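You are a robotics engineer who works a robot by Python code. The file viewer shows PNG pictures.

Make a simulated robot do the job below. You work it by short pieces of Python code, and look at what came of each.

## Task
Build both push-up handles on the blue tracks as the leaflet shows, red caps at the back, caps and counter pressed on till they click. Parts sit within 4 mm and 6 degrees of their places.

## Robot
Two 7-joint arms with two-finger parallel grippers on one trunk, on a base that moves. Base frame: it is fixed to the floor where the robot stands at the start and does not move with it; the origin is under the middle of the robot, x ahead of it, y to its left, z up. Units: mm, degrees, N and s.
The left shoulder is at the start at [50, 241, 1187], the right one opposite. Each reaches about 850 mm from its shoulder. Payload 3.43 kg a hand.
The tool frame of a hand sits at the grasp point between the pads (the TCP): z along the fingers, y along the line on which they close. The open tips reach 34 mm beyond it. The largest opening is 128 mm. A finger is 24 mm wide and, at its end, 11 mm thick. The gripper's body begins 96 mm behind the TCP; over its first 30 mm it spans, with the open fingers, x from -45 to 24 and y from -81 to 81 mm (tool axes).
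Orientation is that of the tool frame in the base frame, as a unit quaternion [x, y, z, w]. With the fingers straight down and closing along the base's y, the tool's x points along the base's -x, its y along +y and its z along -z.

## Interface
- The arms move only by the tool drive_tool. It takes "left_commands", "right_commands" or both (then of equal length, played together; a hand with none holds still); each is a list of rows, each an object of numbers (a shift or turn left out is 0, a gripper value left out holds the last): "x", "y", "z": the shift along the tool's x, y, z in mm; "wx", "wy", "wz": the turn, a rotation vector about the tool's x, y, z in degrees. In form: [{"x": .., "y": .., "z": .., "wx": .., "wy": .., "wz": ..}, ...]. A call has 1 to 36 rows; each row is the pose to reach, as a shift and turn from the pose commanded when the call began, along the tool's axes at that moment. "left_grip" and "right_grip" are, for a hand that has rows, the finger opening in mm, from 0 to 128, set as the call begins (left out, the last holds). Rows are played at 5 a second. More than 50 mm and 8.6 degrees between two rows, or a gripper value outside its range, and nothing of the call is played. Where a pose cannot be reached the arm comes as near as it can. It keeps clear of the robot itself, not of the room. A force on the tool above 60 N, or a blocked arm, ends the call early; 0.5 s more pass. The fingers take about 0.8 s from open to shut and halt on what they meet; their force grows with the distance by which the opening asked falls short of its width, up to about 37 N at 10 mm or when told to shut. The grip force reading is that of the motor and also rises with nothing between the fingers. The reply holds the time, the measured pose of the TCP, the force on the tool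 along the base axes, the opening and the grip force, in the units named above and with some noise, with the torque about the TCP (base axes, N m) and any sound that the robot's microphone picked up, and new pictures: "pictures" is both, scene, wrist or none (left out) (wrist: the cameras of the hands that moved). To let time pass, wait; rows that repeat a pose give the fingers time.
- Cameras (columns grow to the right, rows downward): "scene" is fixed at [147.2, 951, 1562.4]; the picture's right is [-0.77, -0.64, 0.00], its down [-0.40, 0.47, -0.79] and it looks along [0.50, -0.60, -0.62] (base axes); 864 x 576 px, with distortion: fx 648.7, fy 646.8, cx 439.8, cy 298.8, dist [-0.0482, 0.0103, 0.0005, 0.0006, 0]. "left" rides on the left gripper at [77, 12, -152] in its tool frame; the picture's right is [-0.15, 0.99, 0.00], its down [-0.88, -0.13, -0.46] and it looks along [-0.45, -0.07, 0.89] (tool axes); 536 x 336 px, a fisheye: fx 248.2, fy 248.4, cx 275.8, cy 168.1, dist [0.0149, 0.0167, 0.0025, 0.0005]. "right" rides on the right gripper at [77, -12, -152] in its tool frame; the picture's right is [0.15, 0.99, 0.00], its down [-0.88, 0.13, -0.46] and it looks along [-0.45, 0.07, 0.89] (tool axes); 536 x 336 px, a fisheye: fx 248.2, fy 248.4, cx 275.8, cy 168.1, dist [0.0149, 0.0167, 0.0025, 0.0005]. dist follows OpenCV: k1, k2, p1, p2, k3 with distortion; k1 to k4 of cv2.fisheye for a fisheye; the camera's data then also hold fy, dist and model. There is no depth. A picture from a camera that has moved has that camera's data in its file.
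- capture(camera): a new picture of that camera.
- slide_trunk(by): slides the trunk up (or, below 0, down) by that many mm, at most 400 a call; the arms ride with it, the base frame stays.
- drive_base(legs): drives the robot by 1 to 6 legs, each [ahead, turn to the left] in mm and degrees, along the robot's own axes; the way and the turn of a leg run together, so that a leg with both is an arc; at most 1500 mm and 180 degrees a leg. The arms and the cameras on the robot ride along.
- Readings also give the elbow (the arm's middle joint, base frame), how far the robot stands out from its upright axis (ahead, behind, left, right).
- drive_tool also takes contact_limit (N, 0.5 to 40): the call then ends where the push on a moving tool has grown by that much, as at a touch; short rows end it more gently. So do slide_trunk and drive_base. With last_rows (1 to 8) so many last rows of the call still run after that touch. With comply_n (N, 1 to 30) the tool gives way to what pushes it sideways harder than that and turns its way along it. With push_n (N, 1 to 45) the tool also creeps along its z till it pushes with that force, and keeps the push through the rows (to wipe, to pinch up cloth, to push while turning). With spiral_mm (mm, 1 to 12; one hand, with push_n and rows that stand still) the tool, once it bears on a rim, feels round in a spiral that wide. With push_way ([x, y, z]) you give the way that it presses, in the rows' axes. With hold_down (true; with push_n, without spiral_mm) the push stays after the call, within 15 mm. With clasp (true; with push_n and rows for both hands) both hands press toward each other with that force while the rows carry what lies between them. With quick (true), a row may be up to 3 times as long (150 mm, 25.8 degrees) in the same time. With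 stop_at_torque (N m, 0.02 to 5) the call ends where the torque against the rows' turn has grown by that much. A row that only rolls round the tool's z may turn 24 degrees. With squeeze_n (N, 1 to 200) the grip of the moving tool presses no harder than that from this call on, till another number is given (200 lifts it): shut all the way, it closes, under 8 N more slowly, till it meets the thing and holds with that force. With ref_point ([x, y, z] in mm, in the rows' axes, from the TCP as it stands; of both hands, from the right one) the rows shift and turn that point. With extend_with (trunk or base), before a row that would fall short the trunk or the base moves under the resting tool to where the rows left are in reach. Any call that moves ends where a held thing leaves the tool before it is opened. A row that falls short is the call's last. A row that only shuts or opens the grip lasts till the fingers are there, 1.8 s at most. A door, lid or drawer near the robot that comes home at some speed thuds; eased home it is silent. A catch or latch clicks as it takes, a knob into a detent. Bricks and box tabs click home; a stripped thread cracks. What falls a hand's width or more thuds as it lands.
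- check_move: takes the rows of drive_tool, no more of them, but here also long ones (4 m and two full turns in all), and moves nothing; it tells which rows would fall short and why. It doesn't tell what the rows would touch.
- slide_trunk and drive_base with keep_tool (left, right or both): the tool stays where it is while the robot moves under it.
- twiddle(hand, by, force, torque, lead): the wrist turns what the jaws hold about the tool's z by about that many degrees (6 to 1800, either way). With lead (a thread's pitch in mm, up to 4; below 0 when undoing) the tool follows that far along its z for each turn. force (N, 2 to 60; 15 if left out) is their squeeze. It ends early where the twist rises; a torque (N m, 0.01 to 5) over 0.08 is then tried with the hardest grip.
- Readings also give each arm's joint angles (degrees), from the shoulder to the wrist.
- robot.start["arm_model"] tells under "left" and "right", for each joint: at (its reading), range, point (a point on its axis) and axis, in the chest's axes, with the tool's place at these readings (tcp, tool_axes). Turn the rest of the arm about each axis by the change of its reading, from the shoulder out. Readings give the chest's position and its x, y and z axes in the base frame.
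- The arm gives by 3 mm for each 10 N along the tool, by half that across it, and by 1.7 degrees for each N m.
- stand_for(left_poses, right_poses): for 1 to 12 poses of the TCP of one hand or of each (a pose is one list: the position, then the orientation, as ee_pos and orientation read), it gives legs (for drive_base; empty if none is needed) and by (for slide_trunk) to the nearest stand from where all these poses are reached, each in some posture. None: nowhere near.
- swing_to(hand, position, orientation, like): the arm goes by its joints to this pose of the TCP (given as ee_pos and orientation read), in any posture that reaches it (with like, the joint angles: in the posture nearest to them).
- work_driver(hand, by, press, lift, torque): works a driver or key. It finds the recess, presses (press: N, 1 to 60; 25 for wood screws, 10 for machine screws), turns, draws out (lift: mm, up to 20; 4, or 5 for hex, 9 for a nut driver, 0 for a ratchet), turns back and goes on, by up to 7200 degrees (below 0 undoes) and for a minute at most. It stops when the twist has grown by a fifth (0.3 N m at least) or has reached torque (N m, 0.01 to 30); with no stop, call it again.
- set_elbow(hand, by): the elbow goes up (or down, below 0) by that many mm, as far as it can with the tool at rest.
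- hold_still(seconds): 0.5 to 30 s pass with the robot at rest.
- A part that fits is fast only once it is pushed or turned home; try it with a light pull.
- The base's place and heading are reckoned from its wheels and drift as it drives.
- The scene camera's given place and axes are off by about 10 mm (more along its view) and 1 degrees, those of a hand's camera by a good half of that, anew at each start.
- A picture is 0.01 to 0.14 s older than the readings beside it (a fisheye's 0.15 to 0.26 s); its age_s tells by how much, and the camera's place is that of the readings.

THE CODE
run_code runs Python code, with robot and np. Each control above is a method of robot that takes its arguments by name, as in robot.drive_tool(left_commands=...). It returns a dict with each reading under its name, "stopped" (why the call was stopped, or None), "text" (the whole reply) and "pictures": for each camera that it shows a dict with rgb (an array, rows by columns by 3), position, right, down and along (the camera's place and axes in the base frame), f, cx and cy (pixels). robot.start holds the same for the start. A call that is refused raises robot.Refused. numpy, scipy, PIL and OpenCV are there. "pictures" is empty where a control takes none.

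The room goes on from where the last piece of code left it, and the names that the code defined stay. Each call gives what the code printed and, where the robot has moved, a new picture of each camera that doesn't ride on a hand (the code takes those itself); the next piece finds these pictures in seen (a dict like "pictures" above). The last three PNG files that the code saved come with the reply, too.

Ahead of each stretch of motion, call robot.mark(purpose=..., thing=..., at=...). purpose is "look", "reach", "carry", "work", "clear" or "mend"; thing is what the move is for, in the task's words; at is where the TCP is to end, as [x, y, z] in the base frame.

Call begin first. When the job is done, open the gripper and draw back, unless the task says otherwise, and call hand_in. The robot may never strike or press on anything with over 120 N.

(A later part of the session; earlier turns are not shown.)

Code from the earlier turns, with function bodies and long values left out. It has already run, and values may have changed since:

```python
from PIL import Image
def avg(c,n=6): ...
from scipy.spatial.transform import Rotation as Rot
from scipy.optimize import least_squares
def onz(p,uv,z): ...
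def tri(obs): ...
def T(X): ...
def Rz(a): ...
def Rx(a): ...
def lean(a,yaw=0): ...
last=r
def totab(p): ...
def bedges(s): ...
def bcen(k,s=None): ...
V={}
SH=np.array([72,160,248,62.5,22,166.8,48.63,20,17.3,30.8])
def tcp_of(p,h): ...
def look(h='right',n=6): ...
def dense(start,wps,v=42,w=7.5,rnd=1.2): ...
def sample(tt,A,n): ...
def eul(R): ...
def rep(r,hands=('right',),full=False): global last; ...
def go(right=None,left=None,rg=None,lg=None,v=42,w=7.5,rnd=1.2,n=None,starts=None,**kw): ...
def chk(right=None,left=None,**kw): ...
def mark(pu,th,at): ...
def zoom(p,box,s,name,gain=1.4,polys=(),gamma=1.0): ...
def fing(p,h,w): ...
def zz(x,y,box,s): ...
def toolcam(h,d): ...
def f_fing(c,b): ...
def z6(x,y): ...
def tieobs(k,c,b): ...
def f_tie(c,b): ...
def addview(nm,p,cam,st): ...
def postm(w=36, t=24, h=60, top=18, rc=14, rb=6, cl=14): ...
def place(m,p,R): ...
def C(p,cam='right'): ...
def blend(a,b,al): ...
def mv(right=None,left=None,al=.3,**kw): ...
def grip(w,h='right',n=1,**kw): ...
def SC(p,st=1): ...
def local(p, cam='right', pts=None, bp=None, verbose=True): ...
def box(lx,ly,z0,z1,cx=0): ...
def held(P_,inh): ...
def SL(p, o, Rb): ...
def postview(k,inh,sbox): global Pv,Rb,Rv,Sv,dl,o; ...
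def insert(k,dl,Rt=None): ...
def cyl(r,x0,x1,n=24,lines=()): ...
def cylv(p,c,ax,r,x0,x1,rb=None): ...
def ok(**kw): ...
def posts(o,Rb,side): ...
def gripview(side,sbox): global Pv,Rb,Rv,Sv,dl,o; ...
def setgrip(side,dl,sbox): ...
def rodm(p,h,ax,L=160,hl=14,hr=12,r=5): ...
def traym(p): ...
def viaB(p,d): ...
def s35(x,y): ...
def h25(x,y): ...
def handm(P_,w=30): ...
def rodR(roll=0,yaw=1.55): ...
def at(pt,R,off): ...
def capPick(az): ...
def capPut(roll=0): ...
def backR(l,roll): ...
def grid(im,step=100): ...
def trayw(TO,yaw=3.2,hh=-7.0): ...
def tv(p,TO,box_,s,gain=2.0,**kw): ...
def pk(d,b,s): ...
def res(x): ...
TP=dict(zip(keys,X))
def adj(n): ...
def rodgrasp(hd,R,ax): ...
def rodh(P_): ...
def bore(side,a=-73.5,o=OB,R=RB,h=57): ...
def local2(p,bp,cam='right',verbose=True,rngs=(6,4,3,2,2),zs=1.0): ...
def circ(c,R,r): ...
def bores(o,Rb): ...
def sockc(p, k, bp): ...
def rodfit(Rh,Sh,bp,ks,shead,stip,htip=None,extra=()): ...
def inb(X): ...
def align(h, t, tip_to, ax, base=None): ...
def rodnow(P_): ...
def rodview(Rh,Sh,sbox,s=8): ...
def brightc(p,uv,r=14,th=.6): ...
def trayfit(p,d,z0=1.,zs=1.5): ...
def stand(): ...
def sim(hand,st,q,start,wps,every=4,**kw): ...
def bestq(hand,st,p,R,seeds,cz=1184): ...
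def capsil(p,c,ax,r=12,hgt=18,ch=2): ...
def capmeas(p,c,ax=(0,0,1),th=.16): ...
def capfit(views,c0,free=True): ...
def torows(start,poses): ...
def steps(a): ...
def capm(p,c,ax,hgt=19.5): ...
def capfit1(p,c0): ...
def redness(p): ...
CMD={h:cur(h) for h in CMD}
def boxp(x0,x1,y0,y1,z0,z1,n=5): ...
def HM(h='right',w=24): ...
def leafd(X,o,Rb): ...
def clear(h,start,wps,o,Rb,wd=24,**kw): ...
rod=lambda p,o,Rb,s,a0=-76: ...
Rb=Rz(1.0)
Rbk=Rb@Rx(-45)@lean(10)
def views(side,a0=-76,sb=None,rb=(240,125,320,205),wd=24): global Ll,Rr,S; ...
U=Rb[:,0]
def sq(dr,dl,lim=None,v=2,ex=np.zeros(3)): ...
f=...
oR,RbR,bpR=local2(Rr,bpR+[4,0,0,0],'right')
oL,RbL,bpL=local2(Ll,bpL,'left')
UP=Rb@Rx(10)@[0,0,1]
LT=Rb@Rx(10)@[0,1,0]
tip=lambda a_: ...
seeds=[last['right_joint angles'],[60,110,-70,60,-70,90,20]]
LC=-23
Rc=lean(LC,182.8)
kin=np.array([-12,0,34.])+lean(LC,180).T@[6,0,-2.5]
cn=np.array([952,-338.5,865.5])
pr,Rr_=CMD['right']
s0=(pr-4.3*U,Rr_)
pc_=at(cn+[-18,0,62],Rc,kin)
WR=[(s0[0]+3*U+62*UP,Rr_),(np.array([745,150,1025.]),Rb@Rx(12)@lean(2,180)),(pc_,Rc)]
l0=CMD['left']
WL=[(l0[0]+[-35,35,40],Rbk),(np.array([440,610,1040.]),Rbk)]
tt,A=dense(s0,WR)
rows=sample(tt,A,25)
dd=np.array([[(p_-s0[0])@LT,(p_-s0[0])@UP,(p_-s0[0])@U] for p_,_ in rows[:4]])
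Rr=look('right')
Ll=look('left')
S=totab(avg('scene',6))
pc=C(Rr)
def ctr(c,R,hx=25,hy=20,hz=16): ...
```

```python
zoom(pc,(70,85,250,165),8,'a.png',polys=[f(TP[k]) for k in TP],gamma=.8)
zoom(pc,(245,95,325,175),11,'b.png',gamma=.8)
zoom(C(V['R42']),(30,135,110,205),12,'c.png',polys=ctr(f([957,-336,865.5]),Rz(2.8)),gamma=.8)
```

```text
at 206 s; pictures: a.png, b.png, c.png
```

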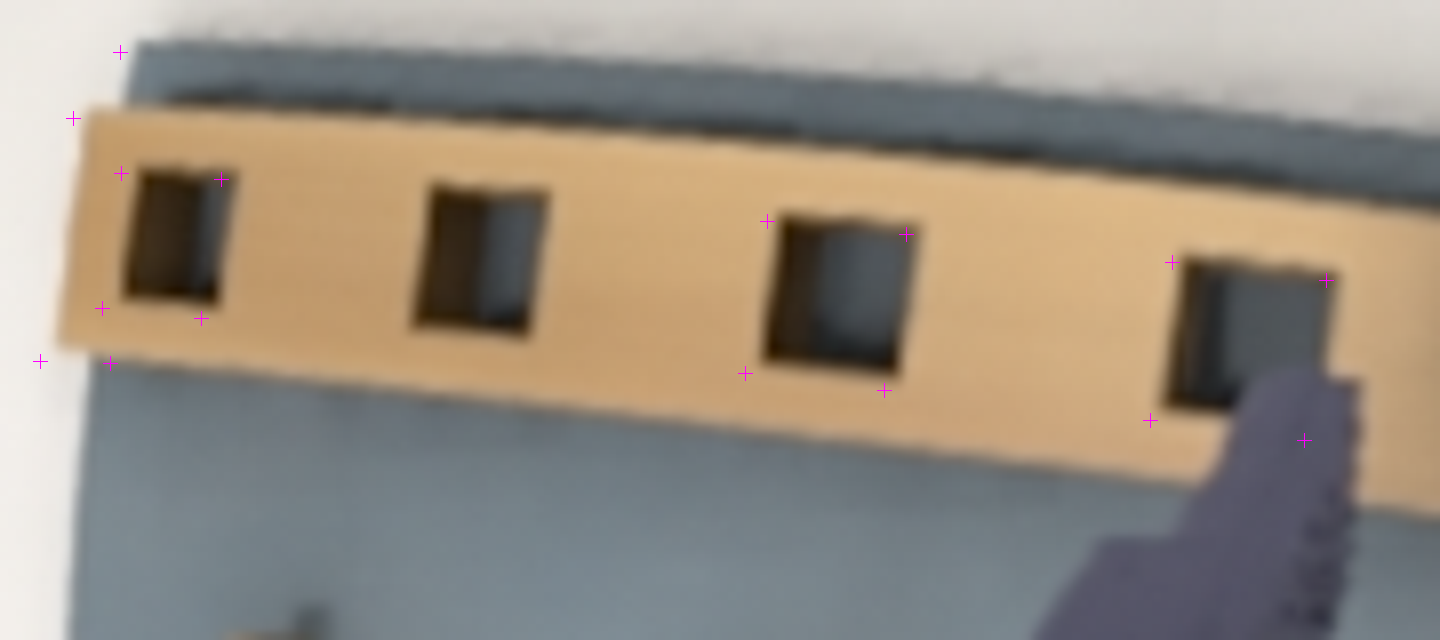

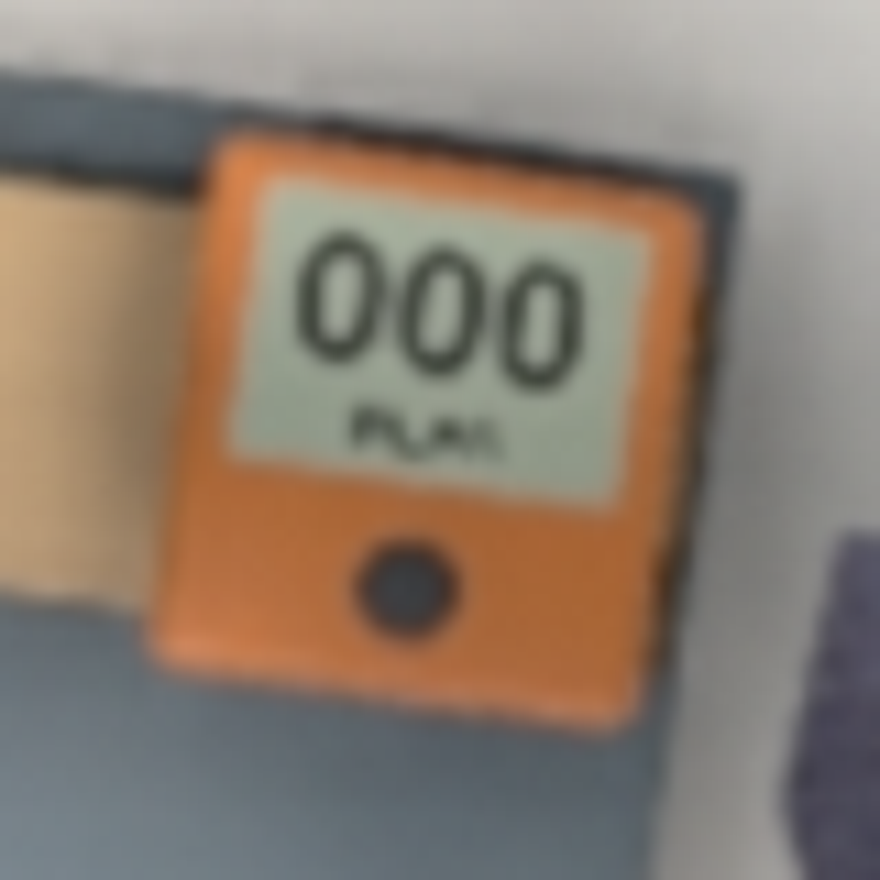

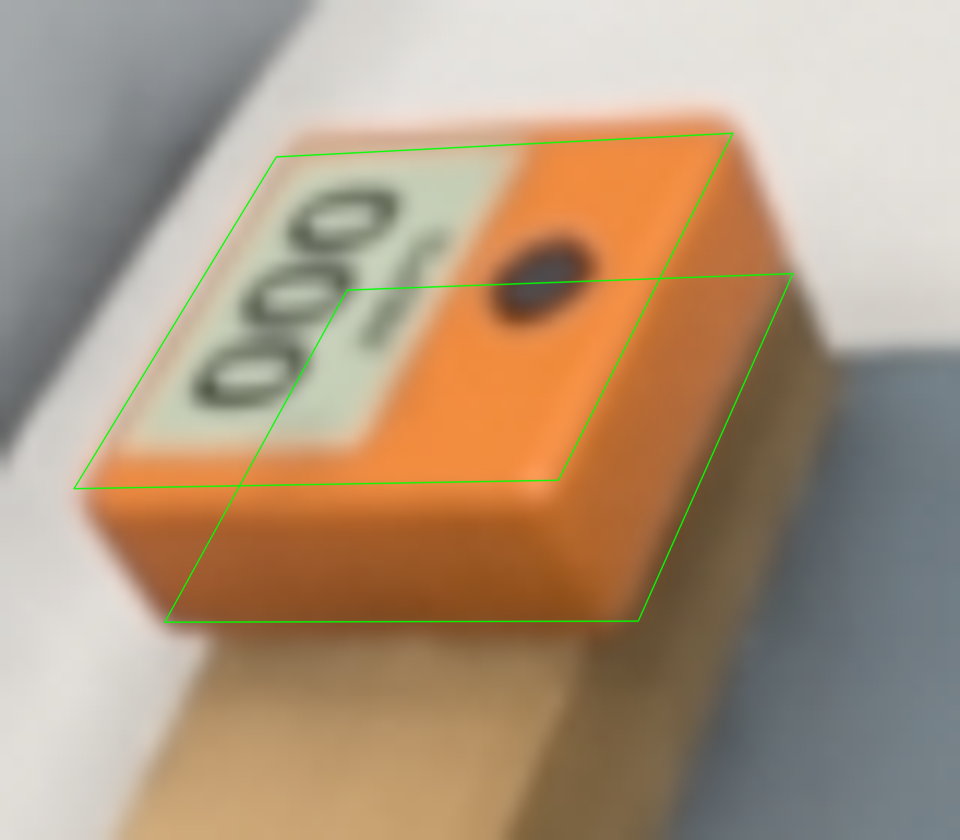

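```python
b0=(70,85)
f2=trayfit(pc,{k:zz(*u,b0,8) for k,u in {'rBL':(91,106),'rFL':(57,347),'sBL':(140,164),'sBR':(241,169),'sFL':(120,301),'sFR':(219,307),'s2BL':(778,211),'s2BR':(923,223),'s2FL':(758,365),'s2FR':(900,379),'s3BL':(1183,253),'s3BR':(1341,271),'s3FL':(1160,409)}.items()},z0=0)
def intp(p,f):
    o_=f(np.zeros(3)); M=(f(np.eye(3))-o_).T; q=dict(p); q['position']=M.T@(p['position']-o_)
    for a in ['right','down','along']: q[a]=M.T@p[a]
    return q
A_=intp(pc,f2); B_=intp(C(V['R42']),f); b1=(245,95); b2=(30,135)
for nm,u1,u2 in (('btn',(407,588),(541,280)),('dFL',(224,459),(355,449)),('dFR',(615,510),(532,143)),('dBL',(264,173),(113,455))):
    print(nm,*tri([(A_,zz(*u1,b1,11)),(B_,zz(*u2,b2,12))]))
# outline at mid height
sc=(TP['s3FL']+TP['s3BL']+TP['s3BR']+TP['s3FR'])/4; s2=(TP['s2FL']+TP['s2BL']+TP['s2BR']+TP['s2FR'])/4; s5=2*sc-s2; print('5th socket',s5)
for nm,u in (('back',(300,131)),('back',(640,182)),('front',(200,678)),('front',(580,731)),('left',(199,200)),('left',(146,610)),('right',(703,260)),('right',(647,660)),('dBL',(264,173)),('dBR',(655,229)),('dFL',(224,459)),('dFR',(615,510)),('btn',(407,588))):
    X=onz(A_,zz(*u,b1,11),880 if nm[0] in 'flr' or nm=='back' else 882); print(nm,Rz(3.15).T@(X-s5))
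print(f2(s5))
```

```text
tray [-4.24 -3.91 -1.22 -0.26 -0.   -0.46] +- [1.19 0.8  0.96 0.18 0.24 0.09] 0.61
btn [ 941.95 -337.17  883.41] [array([-0., -0.]), array([ 0., -0.])]
dFL [ 950.52 -318.23  883.5 ] [array([-0.1, -0.2]), array([ 0.2, -0.1])]
dFR [ 952.84 -354.84  882.64] [array([-0., -0.]), array([ 0., -0.])]
dBL [ 977.09 -317.01  882.88] [array([0.1, 0.1]), array([-0.1,  0.1])]
5th socket [ 956.46 -334.29  865.38]
back [26.51 13.44 14.62]
back [ 26.51 -18.91  14.62]
front [-25.55  15.66  14.62]
front [-25.66 -20.33  14.62]
left [18.71 21.87 14.62]
left [-19.95  21.49  14.62]
right [ 20.07 -25.84  14.62]
right [-18.17 -25.7   14.62]
dBL [21.77 16.21 16.62]
dBR [ 21.97 -20.63  16.62]
dFL [-5.15 16.2  16.62]
dFR [ -4.74 -20.43  16.62]
btn [-14.65  -2.2   16.62]
[ 952.12 -339.56  864.23]
at 206 s; pictures: none, as the robot has not moved
```

```python
cn=f2(s5+Rz(3.15)@[.45,-2.05,0]); Rc=lean(LC,182.95); kin=np.array([-12,0,34.])+lean(LC,180).T@[7,0,-3.2]; print(cn,kin)
CMD['right']=blend(CMD['right'],tcp_of(Rr,'right'),.7)
pg=at(cn,Rc,kin)
r=mv(right=[(pg+[-3,0,22],Rc),(pg,Rc)],v=10,al=0)
Rr=look('right'); V['R49']=Rr; pc=C(Rr); P_,R_=tcp_of(Rr,'right')
zoom(pc,(0,0,536,336),2.6,'r.png',polys=[f2(TP[k]) for k in TP]+ctr(cn,Rz(2.95),25,23,18))
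S=totab(avg('scene',6)); zoom(S,(375,140,445,210),11,'s.png',gamma=.8)
```

```text
[ 952.67 -341.58  864.24] [-6.81 -0.   39.68]
  > right joints allow a turn about the tool's z of: [200.0, -140.0]
right t 208.2 p [ 941.49 -342.99  904.79] ypr [-176.83  -23.14    0.22] F [ 0.37 -0.77  0.1 ] M [ 0.02 -0.01  0.02] w 64.5 0.0 q [  98.  106. -108.   46.  -74.   60.  -27.] cz 1183.6
   off [-1.95 -0.93  1.37] 0.28 None
at 208 s; pictures: scene, r.png, s.png
```

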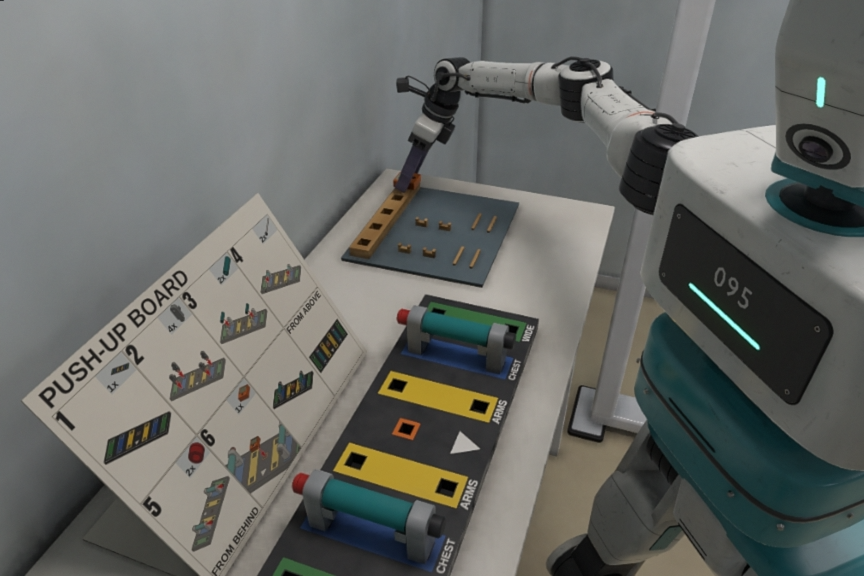

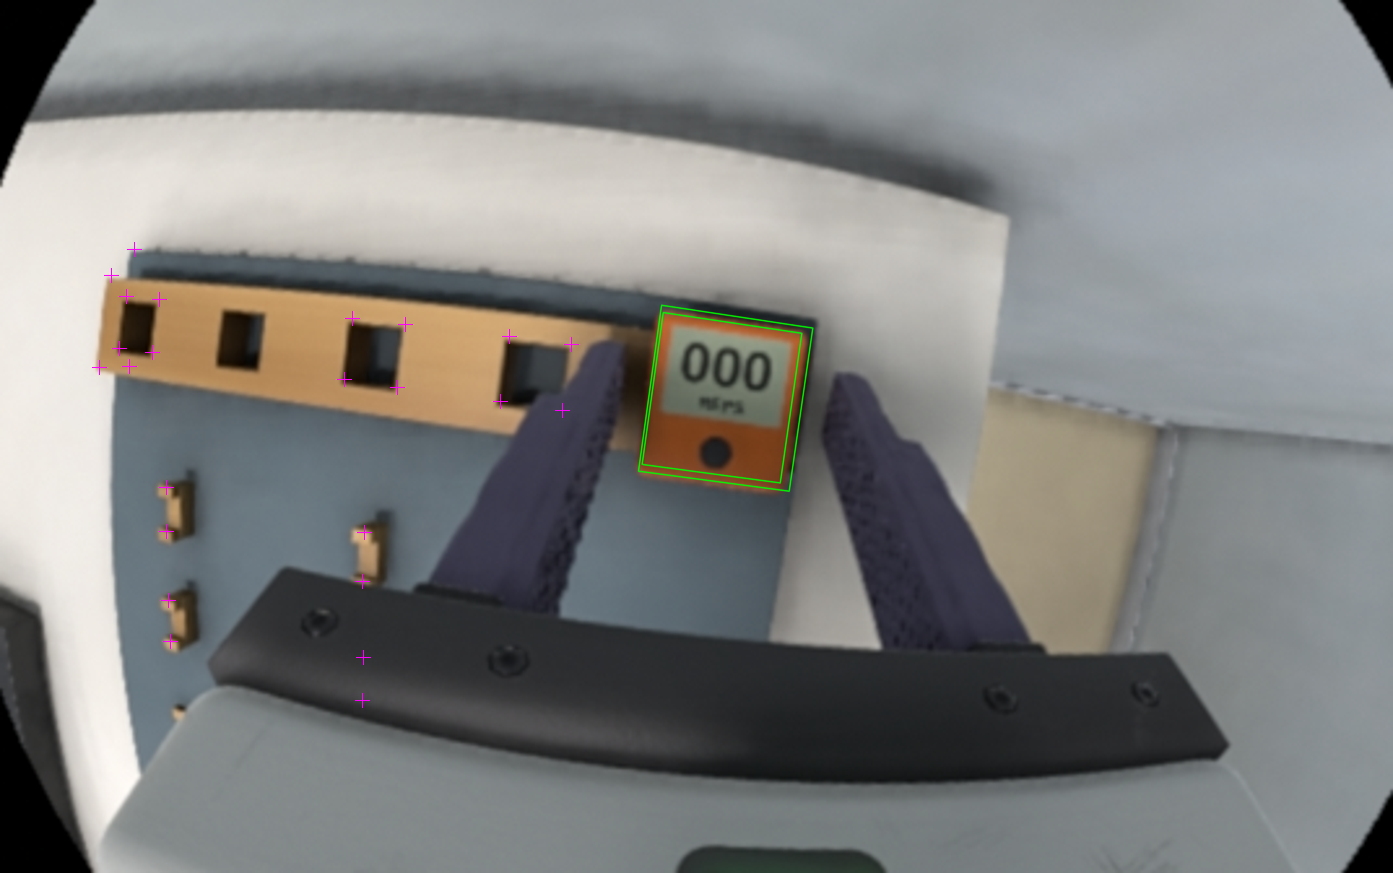

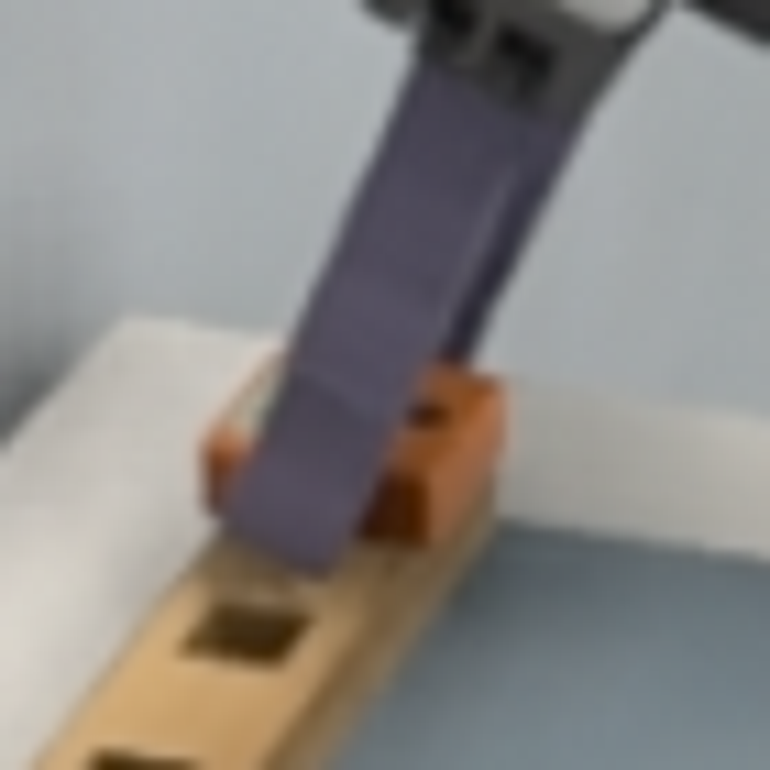

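```python
r=grip(30)
Rr=look('right'); V['R50']=Rr; pc=C(Rr); P_,R_=tcp_of(Rr,'right')
zoom(pc,(30,90,230,170),7,'a.png',polys=[f2(TP[k]) for k in TP],gamma=.8)
zoom(pc,(235,110,325,200),10,'b.png',gamma=.8)
s0=CMD['right']; Rd=lean(LC,181.1); sock=oR+RbR@bcen('o'); print(sock)
WR=[(s0[0]+[0,0,55],s0[1]),(np.array([745,110,1045.]),Rd),(at(sock+[0,-10,110],Rd,kin),Rd),(at(sock+[0,0,55],Rd,kin),Rd)]
qr=sim('right',stand(),last['right_joint angles'],s0,WR,every=3); clear('right',s0,WR,oR,RbR,46); chk(right=WR+[(at(sock+[0,0,-8],Rd,kin),Rd)])
```

```text
> right joints allow a turn about the tool's z of: [200.0, -140.0]
right t 208.7 p [ 941.62 -341.34  904.07] ypr [-176.96  -23.09    0.04] F [-1.31  1.1   2.3 ] M [0.08 0.01 0.02] w 44.9 36.8 q [  98.  106. -108.   46.  -73.   60.  -28.] cz 1183.5
[694.13 298.72 861.55]
0 [  96.  106. -105.   45.  -75.   62.  -27.] err 0 marg 41 [ 580. -222. 1175.]
3 [ 87. 118. -89.  76. -86.  66.  -5.] err 0 marg 29 [ 521. -245. 1193.]
6 [ 83. 125. -83. 106. -93.  68.  20.] err 0 marg 22 [ 484. -252. 1210.]
9 [ 80. 123. -75. 127. -98.  75.  45.] err 0 marg 17 [ 497. -249. 1219.]
12 [ 77. 106. -62. 140. -98.  91.  73.] err 0 marg 4 [ 580. -221. 1211.]
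15 [  77.   73.  -60.  142. -101.  110.  101.] err 0 marg 2 [ 704. -105. 1173.]
18 [  81.   47.  -73.  133. -109.  114.  117.] err 0 marg 1 [ 746.   32. 1156.]
20 [  78.   46.  -81.  131. -116.  108.  119.] err 0 marg 7 [ 745.   39. 1143.]
leaf,handle,zmin,umax
 [[ 429  425  398  363  329  297  267  241  218  186  158  138  128  130  137  144  151  158  158  145  137]
 [ 410  411  385  349  314  281  250  223  188  151  115   86   69   71   68   61   60   80  100  105  102]
 [ 884  913  929  936  943  950  957  964  972  979  986  993 1000 1006 1003  996  988  981  965  936  920]
 [ 981  979  967  951  934  918  901  885  869  852  836  819  803  787  773  760  747  734  724  723  723]]
rows [23] every row is in reach
at 209 s; pictures: scene, a.png, b.png
```

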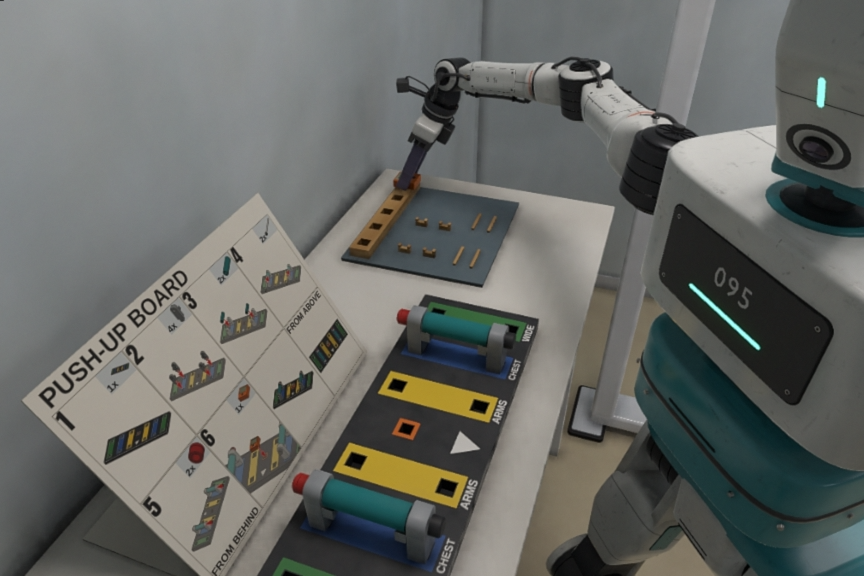

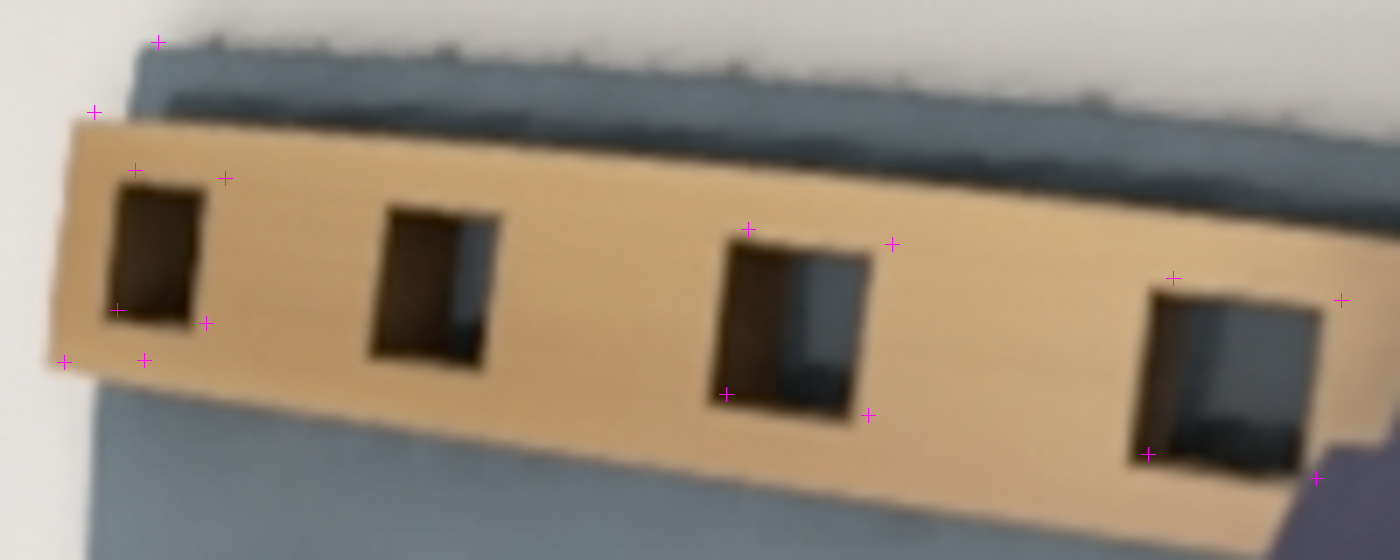

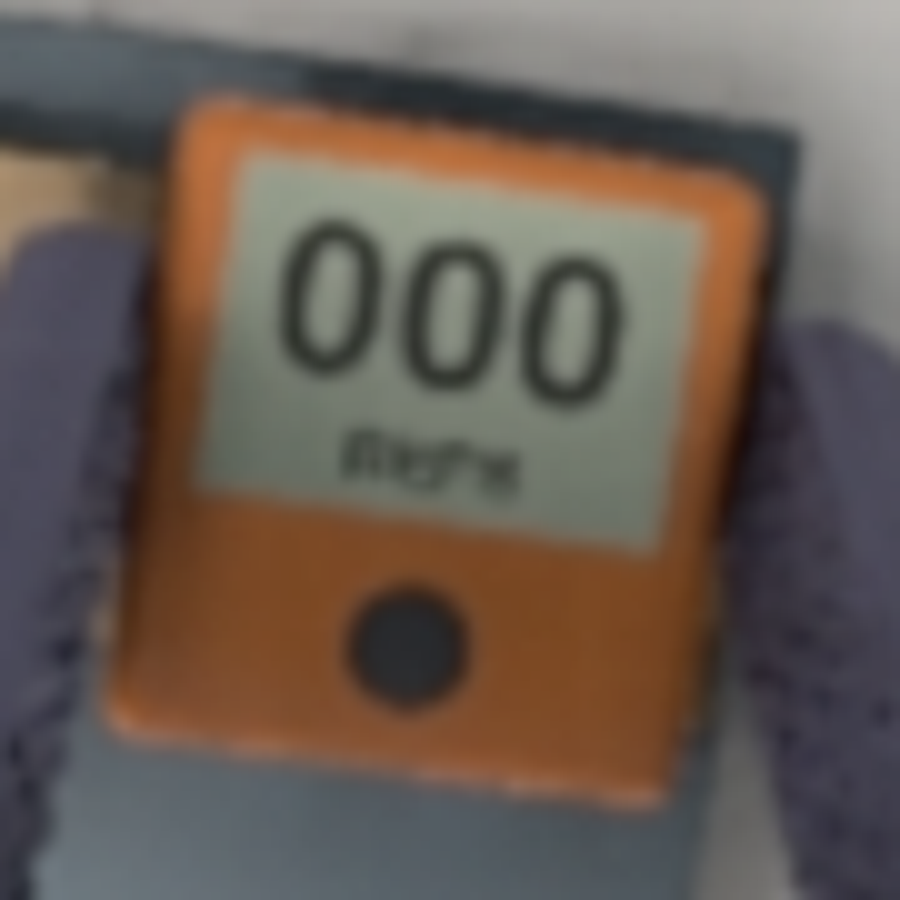

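```python
b0=(30,90)
f3=trayfit(pc,{k:zz(*u,b0,7) for k,u in {'rBL':(76,119),'rFL':(48,370),'sBL':(119,181),'sBR':(209,188),'sFL':(102,322),'sFR':(191,334),'s2BL':(728,237),'s2BR':(875,254),'s2FL':(707,405),'s2FR':(851,426),'s3BL':(1152,286),'s3BR':(1326,308),'s3FL':(1127,466)}.items()},z0=-1)
A_=intp(pc,f3); b1=(235,110)
KP={'dBL':(21.35,18.4),'dBR':(21.35,-18.4),'dFL':(-5.35,18.3),'dFR':(-5.35,-18.3),'btn':(-15.05,0)}
ob={'dBL':(240,148),'dBR':(709,218),'dFL':(196,488),'dFR':(656,556),'btn':(408,648)}
def kfit(p,ob,z,c0,y0,b,s):
    X=np.array([onz(p,zz(*u,b,s),z)[:2] for u in ob.values()]); K=np.array([KP[k] for k in ob])
    so=least_squares(lambda x:(K*x[3]@Rz(x[2])[:2,:2].T+x[:2]-X).ravel(),[c0[0],c0[1],y0,1]); print(so.x,np.round(so.fun,2)); return so.x
x=kfit(A_,ob,883.3,s5,3,b1,10); print('rel. 5th socket',Rz(3.15).T@(np.r_[x[:2],s5[2]]-s5))
M3=(f3(np.eye(3))-f3(np.zeros(3))).T
kin=R_.T@(f3(np.r_[x[:2],865.4])-P_); KR=R_.T@M3@Rz(x[2]); print(kin,eul(KR.T))
Rd=Rz(1.1)@KR.T; print(eul(Rd))
WR=[(s0[0]+[0,0,60],s0[1]),(np.array([775,115,1045.]),Rx(8)@lean(-12,181.5)),(at(sock+[8,-30,105],Rd,kin),blend((0,Rd),(0,Rx(8)@lean(-12,181.5)),.4)[1]),(at(sock+[0,0,55],Rd,kin),Rd)]
qr=sim('right',stand(),last['right_joint angles'],s0,WR,every=3); clear('right',s0,WR,oR,RbR,46); chk(right=WR+[(at(sock+[0,0,-8],Rd,kin),Rd)])
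```

```text
tray [-5.76 -3.18 -0.34 -0.07 -0.02 -0.35] +- [0.91 0.5  0.88 0.17 0.24 0.08] 0.56
[ 956.8  -336.39    3.04    0.99] [ 0.04 -0.1  -0.09  0.06 -0.14  0.2   0.03 -0.12  0.17 -0.03]
rel. 5th socket [ 0.23 -2.12  0.  ]
[-6.56 -1.05 39.59] [-179.67  -23.07   -0.04]
[-178.57  -23.07   -0.04]
0 [  96.  106. -105.   45.  -75.   62.  -27.] err 0 marg 41 [ 580. -222. 1175.]
3 [ 88. 115. -88.  70. -85.  69.  -8.] err 0 marg 32 [ 536. -241. 1192.]
6 [ 84. 120. -82.  97. -88.  73.  15.] err 0 marg 27 [ 510. -248. 1205.]
9 [ 81. 117. -75. 115. -89.  79.  37.] err 0 marg 29 [ 525. -243. 1211.]
12 [ 80. 105. -66. 126. -87.  87.  61.] err 0 marg 18 [ 585. -219. 1206.]
15 [ 79.  83. -62. 134. -93.  96.  88.] err 0 marg 10 [ 674. -147. 1186.]
18 [  80.   54.  -73.  135. -107.  107.  114.] err 0 marg 8 [ 741.   -8. 1160.]
20 [  79.   46.  -82.  132. -115.  107.  119.] err 0 marg 8 [ 745.   37. 1147.]
leaf,handle,zmin,umax
 [[ 429  427  404  369  335  302  270  242  216  182  151  125  109  108  116  125  135  146  150  142  137]
 [ 410  413  393  359  326  295  266  234  195  158  123   93   76   74   66   56   51   66   86   99  102]
 [ 884  914  932  938  945  951  957  964  970  977  983  989  996 1002  999  991  983  974  957  933  920]
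 [ 981  980  973  962  950  939  928  916  905  894  882  871  859  847  829  806  783  760  740  728  722]]
rows [22] every row is in reach
at 209 s; pictures: scene
```

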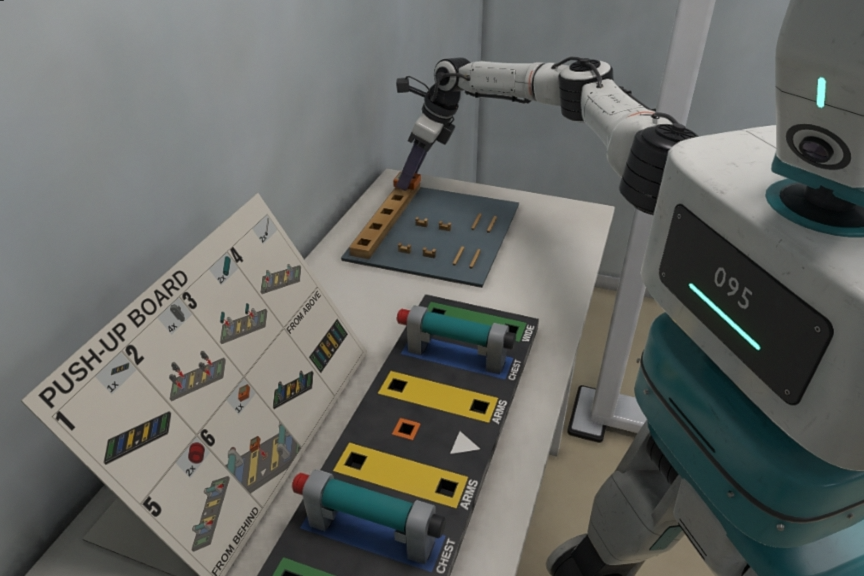

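```python
mark('carry','counter to the orange socket',at(sock,Rd,kin))
r=mv(right=[(s0[0]+[-.4,.3,26],s0[1])],v=10,al=0)
F=T(r['right_contact_force']); assert np.linalg.norm(F)<4 and r['right_width']>43
WR[0]=(s0[0]+[-5,15,65],s0[1]); ok(right=WR,n=22)
r=mv(right=WR,n=22,al=.5)
Rr=look('right'); Ll=look('left'); S=totab(avg('scene',6)); V['R51']=Rr; V['L51']=Ll; V['S51']=S
pc=C(Rr); P_,R_=tcp_of(Rr,'right')
zoom(pc,(0,0,536,336),2.6,'r.png',polys=place(bedges(SH),oR,RbR)+ctr(P_+R_@kin,R_@KR,25,23,18))
zoom(C(Ll,'left'),(0,0,536,336),2.6,'l.png')
```

```text
> right joints allow a turn about the tool's z of: [200.0, -140.0]
right t 210.0 p [ 942.69 -342.26  930.41] ypr [-176.8   -23.09    0.24] F [-0.04 -0.41  0.7 ] M [-0.01  0.   -0.01] w 44.9 37.0 q [  97.  107. -101.   48.  -79.   64.  -26.] cz 1182.9
   off [-0.35 -0.5   0.98] 0.28 None
every row is in reach
  > right joints allow a turn about the tool's z of: [50.0, -300.0]
right t 214.9 p [683.32 296.34 955.51] ypr [-178.51  -23.16   -0.22] F [-0.3   0.64 -0.2 ] M [-0.01  0.    0.02] w 44.9 37.2 q [  86.   46.  -88.  132. -112.  103.  122.] cz 1183.3
   off [-1.36 -1.06 -0.03] 0.23 None
at 215 s; pictures: scene, r.png, l.png
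```

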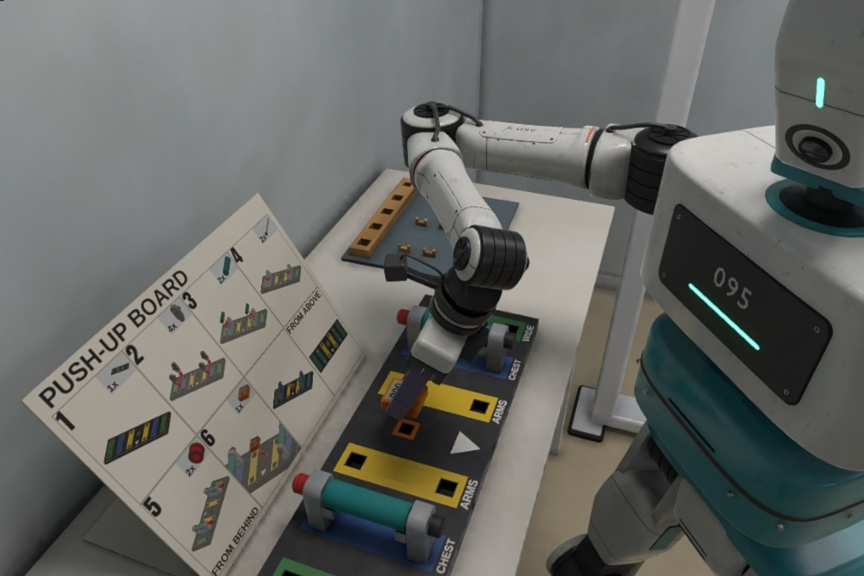

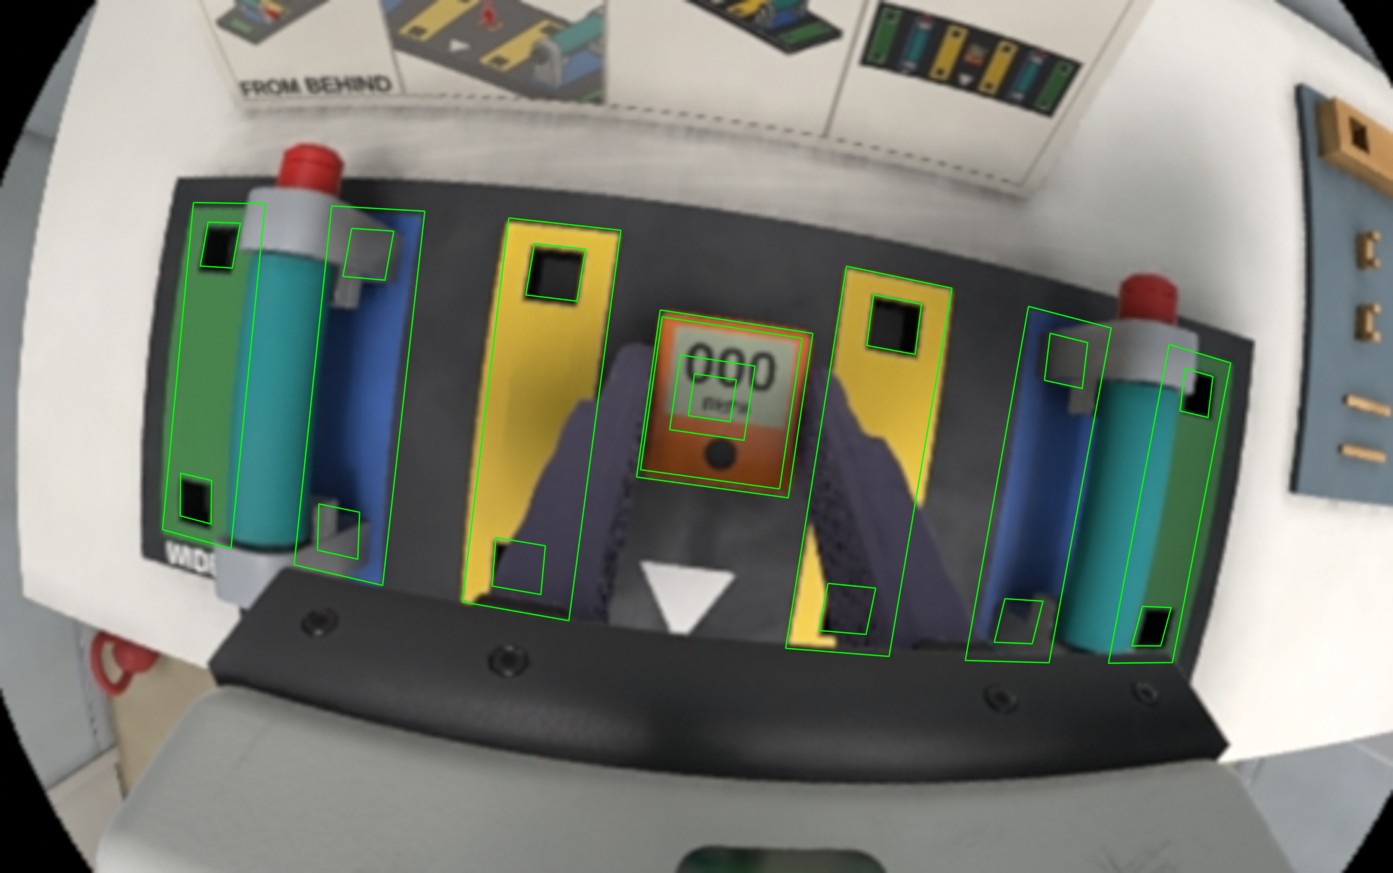

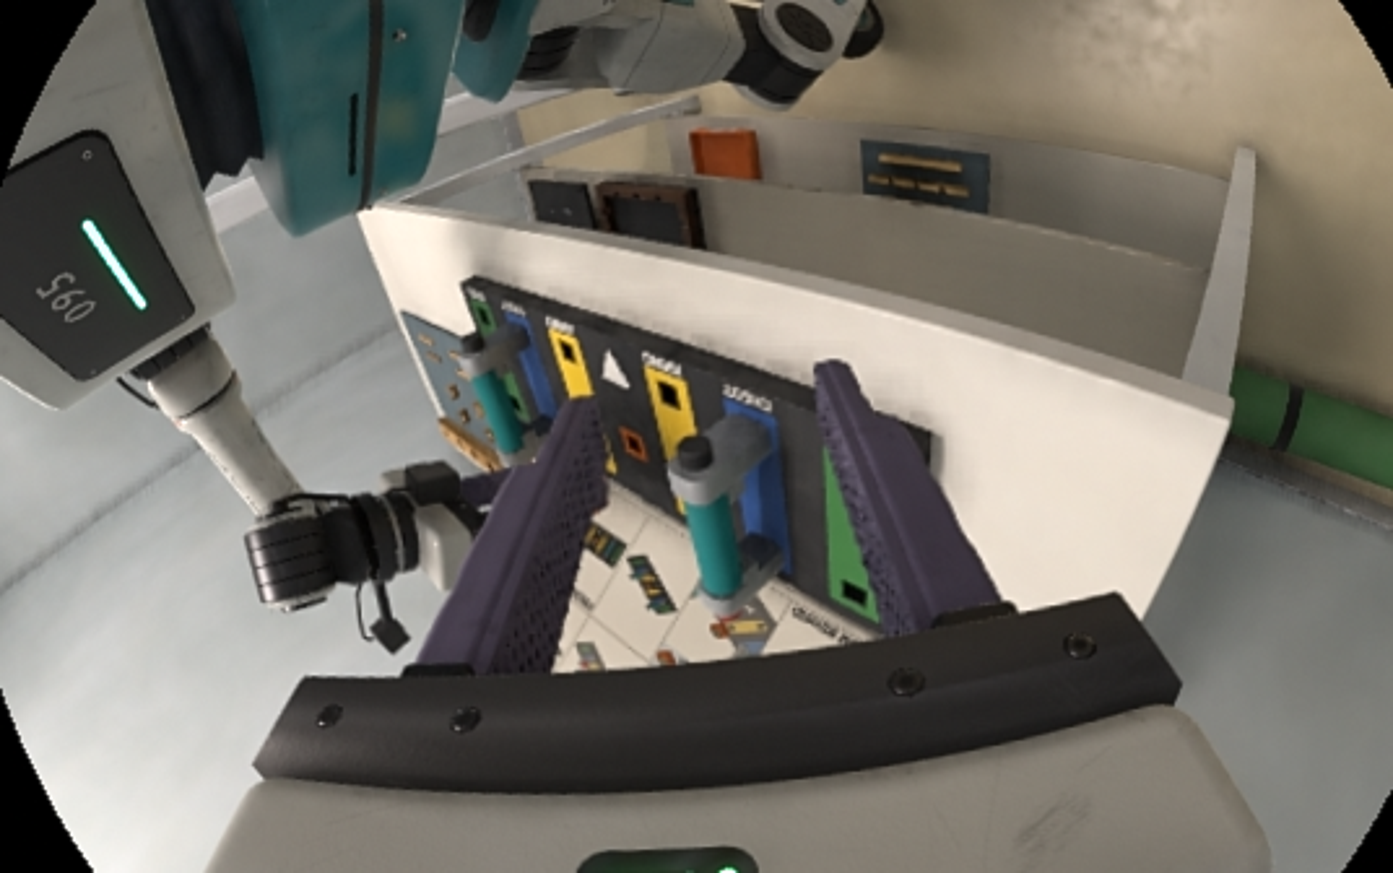

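```python
oR,RbR,bpR=local2(Rr,bpR,'right'); print('counter in board',(P_+R_@kin-oR)@RbR,Rot.from_matrix(RbR.T@R_@KR).as_euler('ZYX',degrees=True),bcen('o'))
R16=C(look('right',16))
zoom(R16,(325,0,425,50),14,'a.png',gamma=.8)
kp=[P_+R_@(kin+KR@[*KP[k],17.9]) for k in KP]
zoom(pc,(235,110,325,200),10,'b.png',gamma=.8,polys=kp)
sl=SL(S,oR,RbR); zoom(sl,(365,360,455,450),9,'c.png',gamma=.7,polys=ctr(P_+R_@kin,R_@KR,25,23,18)+place(bedges(SH),oR,RbR))
```

```text
board [672.4  298.37 863.31   1.33  -0.1    0.05] +- [0.52 0.23 0.13 0.03 0.04 0.1 ] 113 0.10
counter in board [20.58 -0.67 53.2 ] [-0.1  -0.13  0.27] [20.  0.  0.]
at 215 s; pictures: a.png, b.png, c.png
```

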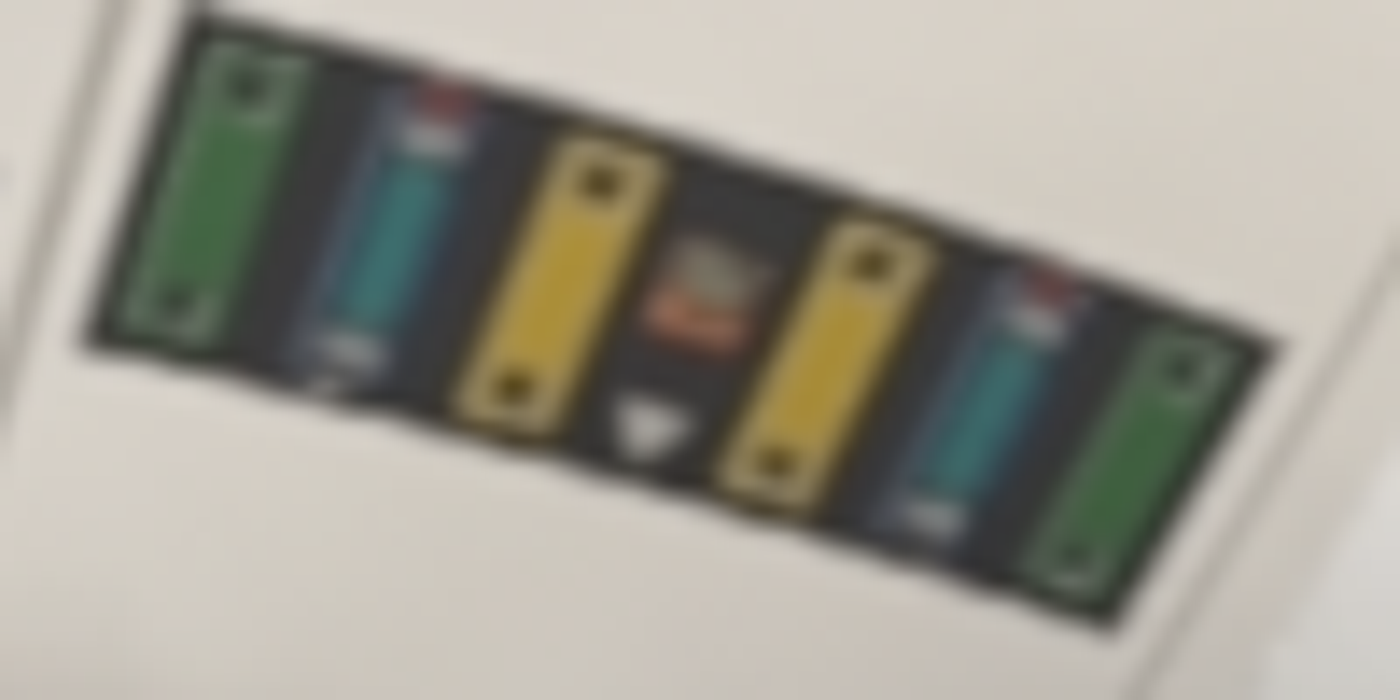

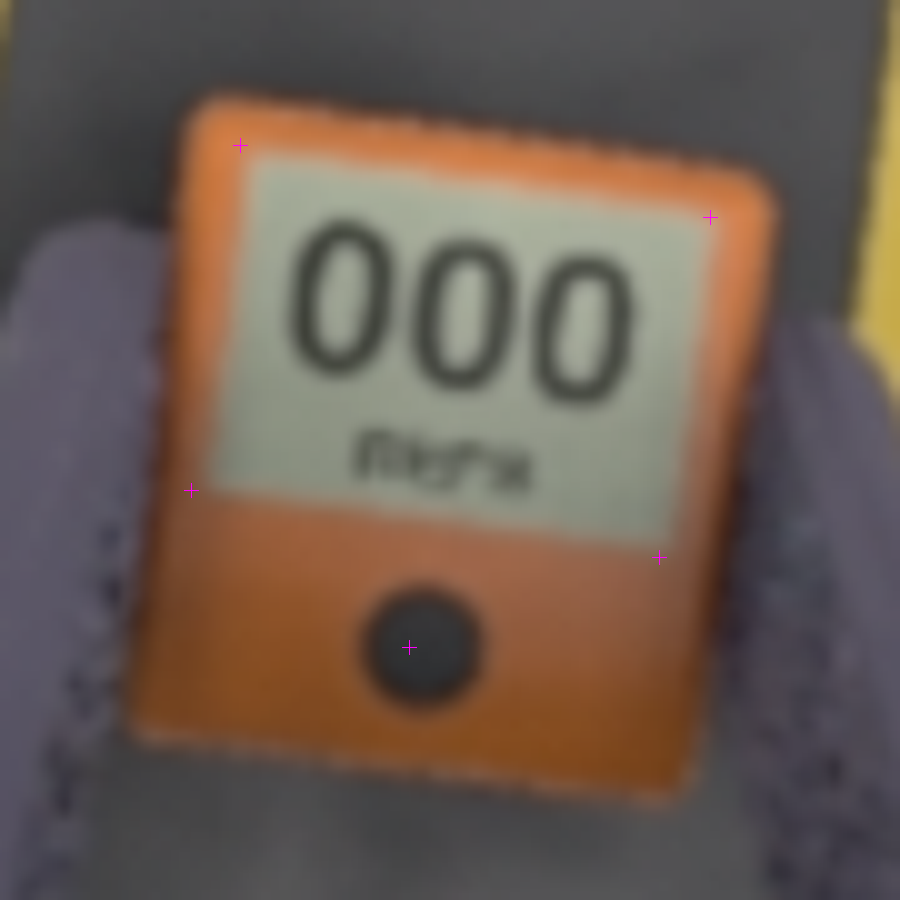

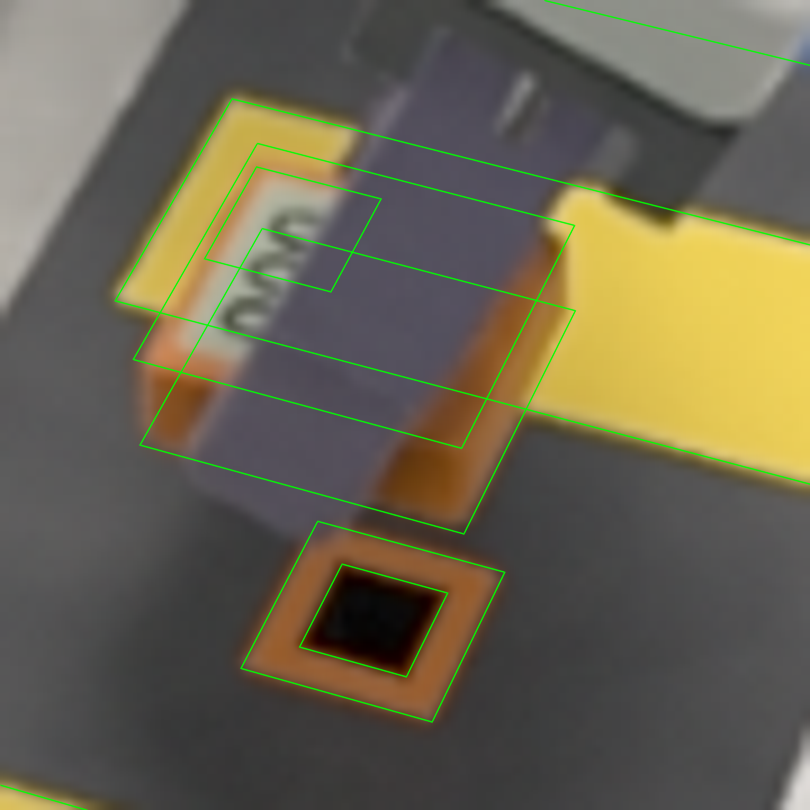

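```python
kin[1]=-.05; Z=RbR[:,2]
pr,Rr_=CMD['right']
r=mv(right=[(pr+RbR@[-.6,1.7,-34],Rz(-.3)@Rr_)],v=10,al=0)
def kview(sb=(365,375,455,465)):
    global Rr,S,oR,RbR,bpR
    Rr=look('right'); S=totab(avg('scene',6)); Ll=look('left',10); pc=C(Rr); P_,R_=tcp_of(Rr,'right')
    oR,RbR,bpR=local2(Rr,bpR,'right'); k=(P_+R_@kin-oR)@RbR; print('counter in board',k,Rot.from_matrix(RbR.T@R_@KR).as_euler('ZYX',degrees=True))
    zoom(pc,(235,110,325,200),8,'b.png',gamma=.8,polys=[P_+R_@(kin+KR@[*KP[k],17.9]) for k in KP])
    sl=SL(S,oR,RbR); a=zoom(sl,sb,8,None,gamma=.7,polys=ctr(P_+R_@kin,R_@KR,25,23,18)+ctr(oR+RbR@[20,0,0],RbR,25,23,0)); b=zoom(sl,sb,8,None,gamma=.7); Image.fromarray(np.hstack([a,b])).save('c.png')
    zoom(Ll,(205,140,275,200),12,'l.png',gamma=.7); return k
k=kview()
```

```text
> right joints allow a turn about the tool's z of: [60.0, -310.0]
right t 216.4 p [683.8  298.73 920.6 ] ypr [-179.13  -23.34   -0.08] F [-0.97  0.56  0.1 ] M [-0.01  0.03 -0.03] w 44.9 37.5 q [  82.   46.  -92.  131. -118.  101.  123.] cz 1183.6
   off [ 0.46  0.24 -0.92] 0.38 None
board [672.73 299.37 861.58   1.14  -0.25  -0.05] +- [0.43 0.2  0.11 0.03 0.04 0.1 ] 107 0.10
counter in board [20.53  0.14 20.02] [-0.57 -0.21  0.3 ]
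at 216 s; pictures: scene, b.png, c.png, l.png
```

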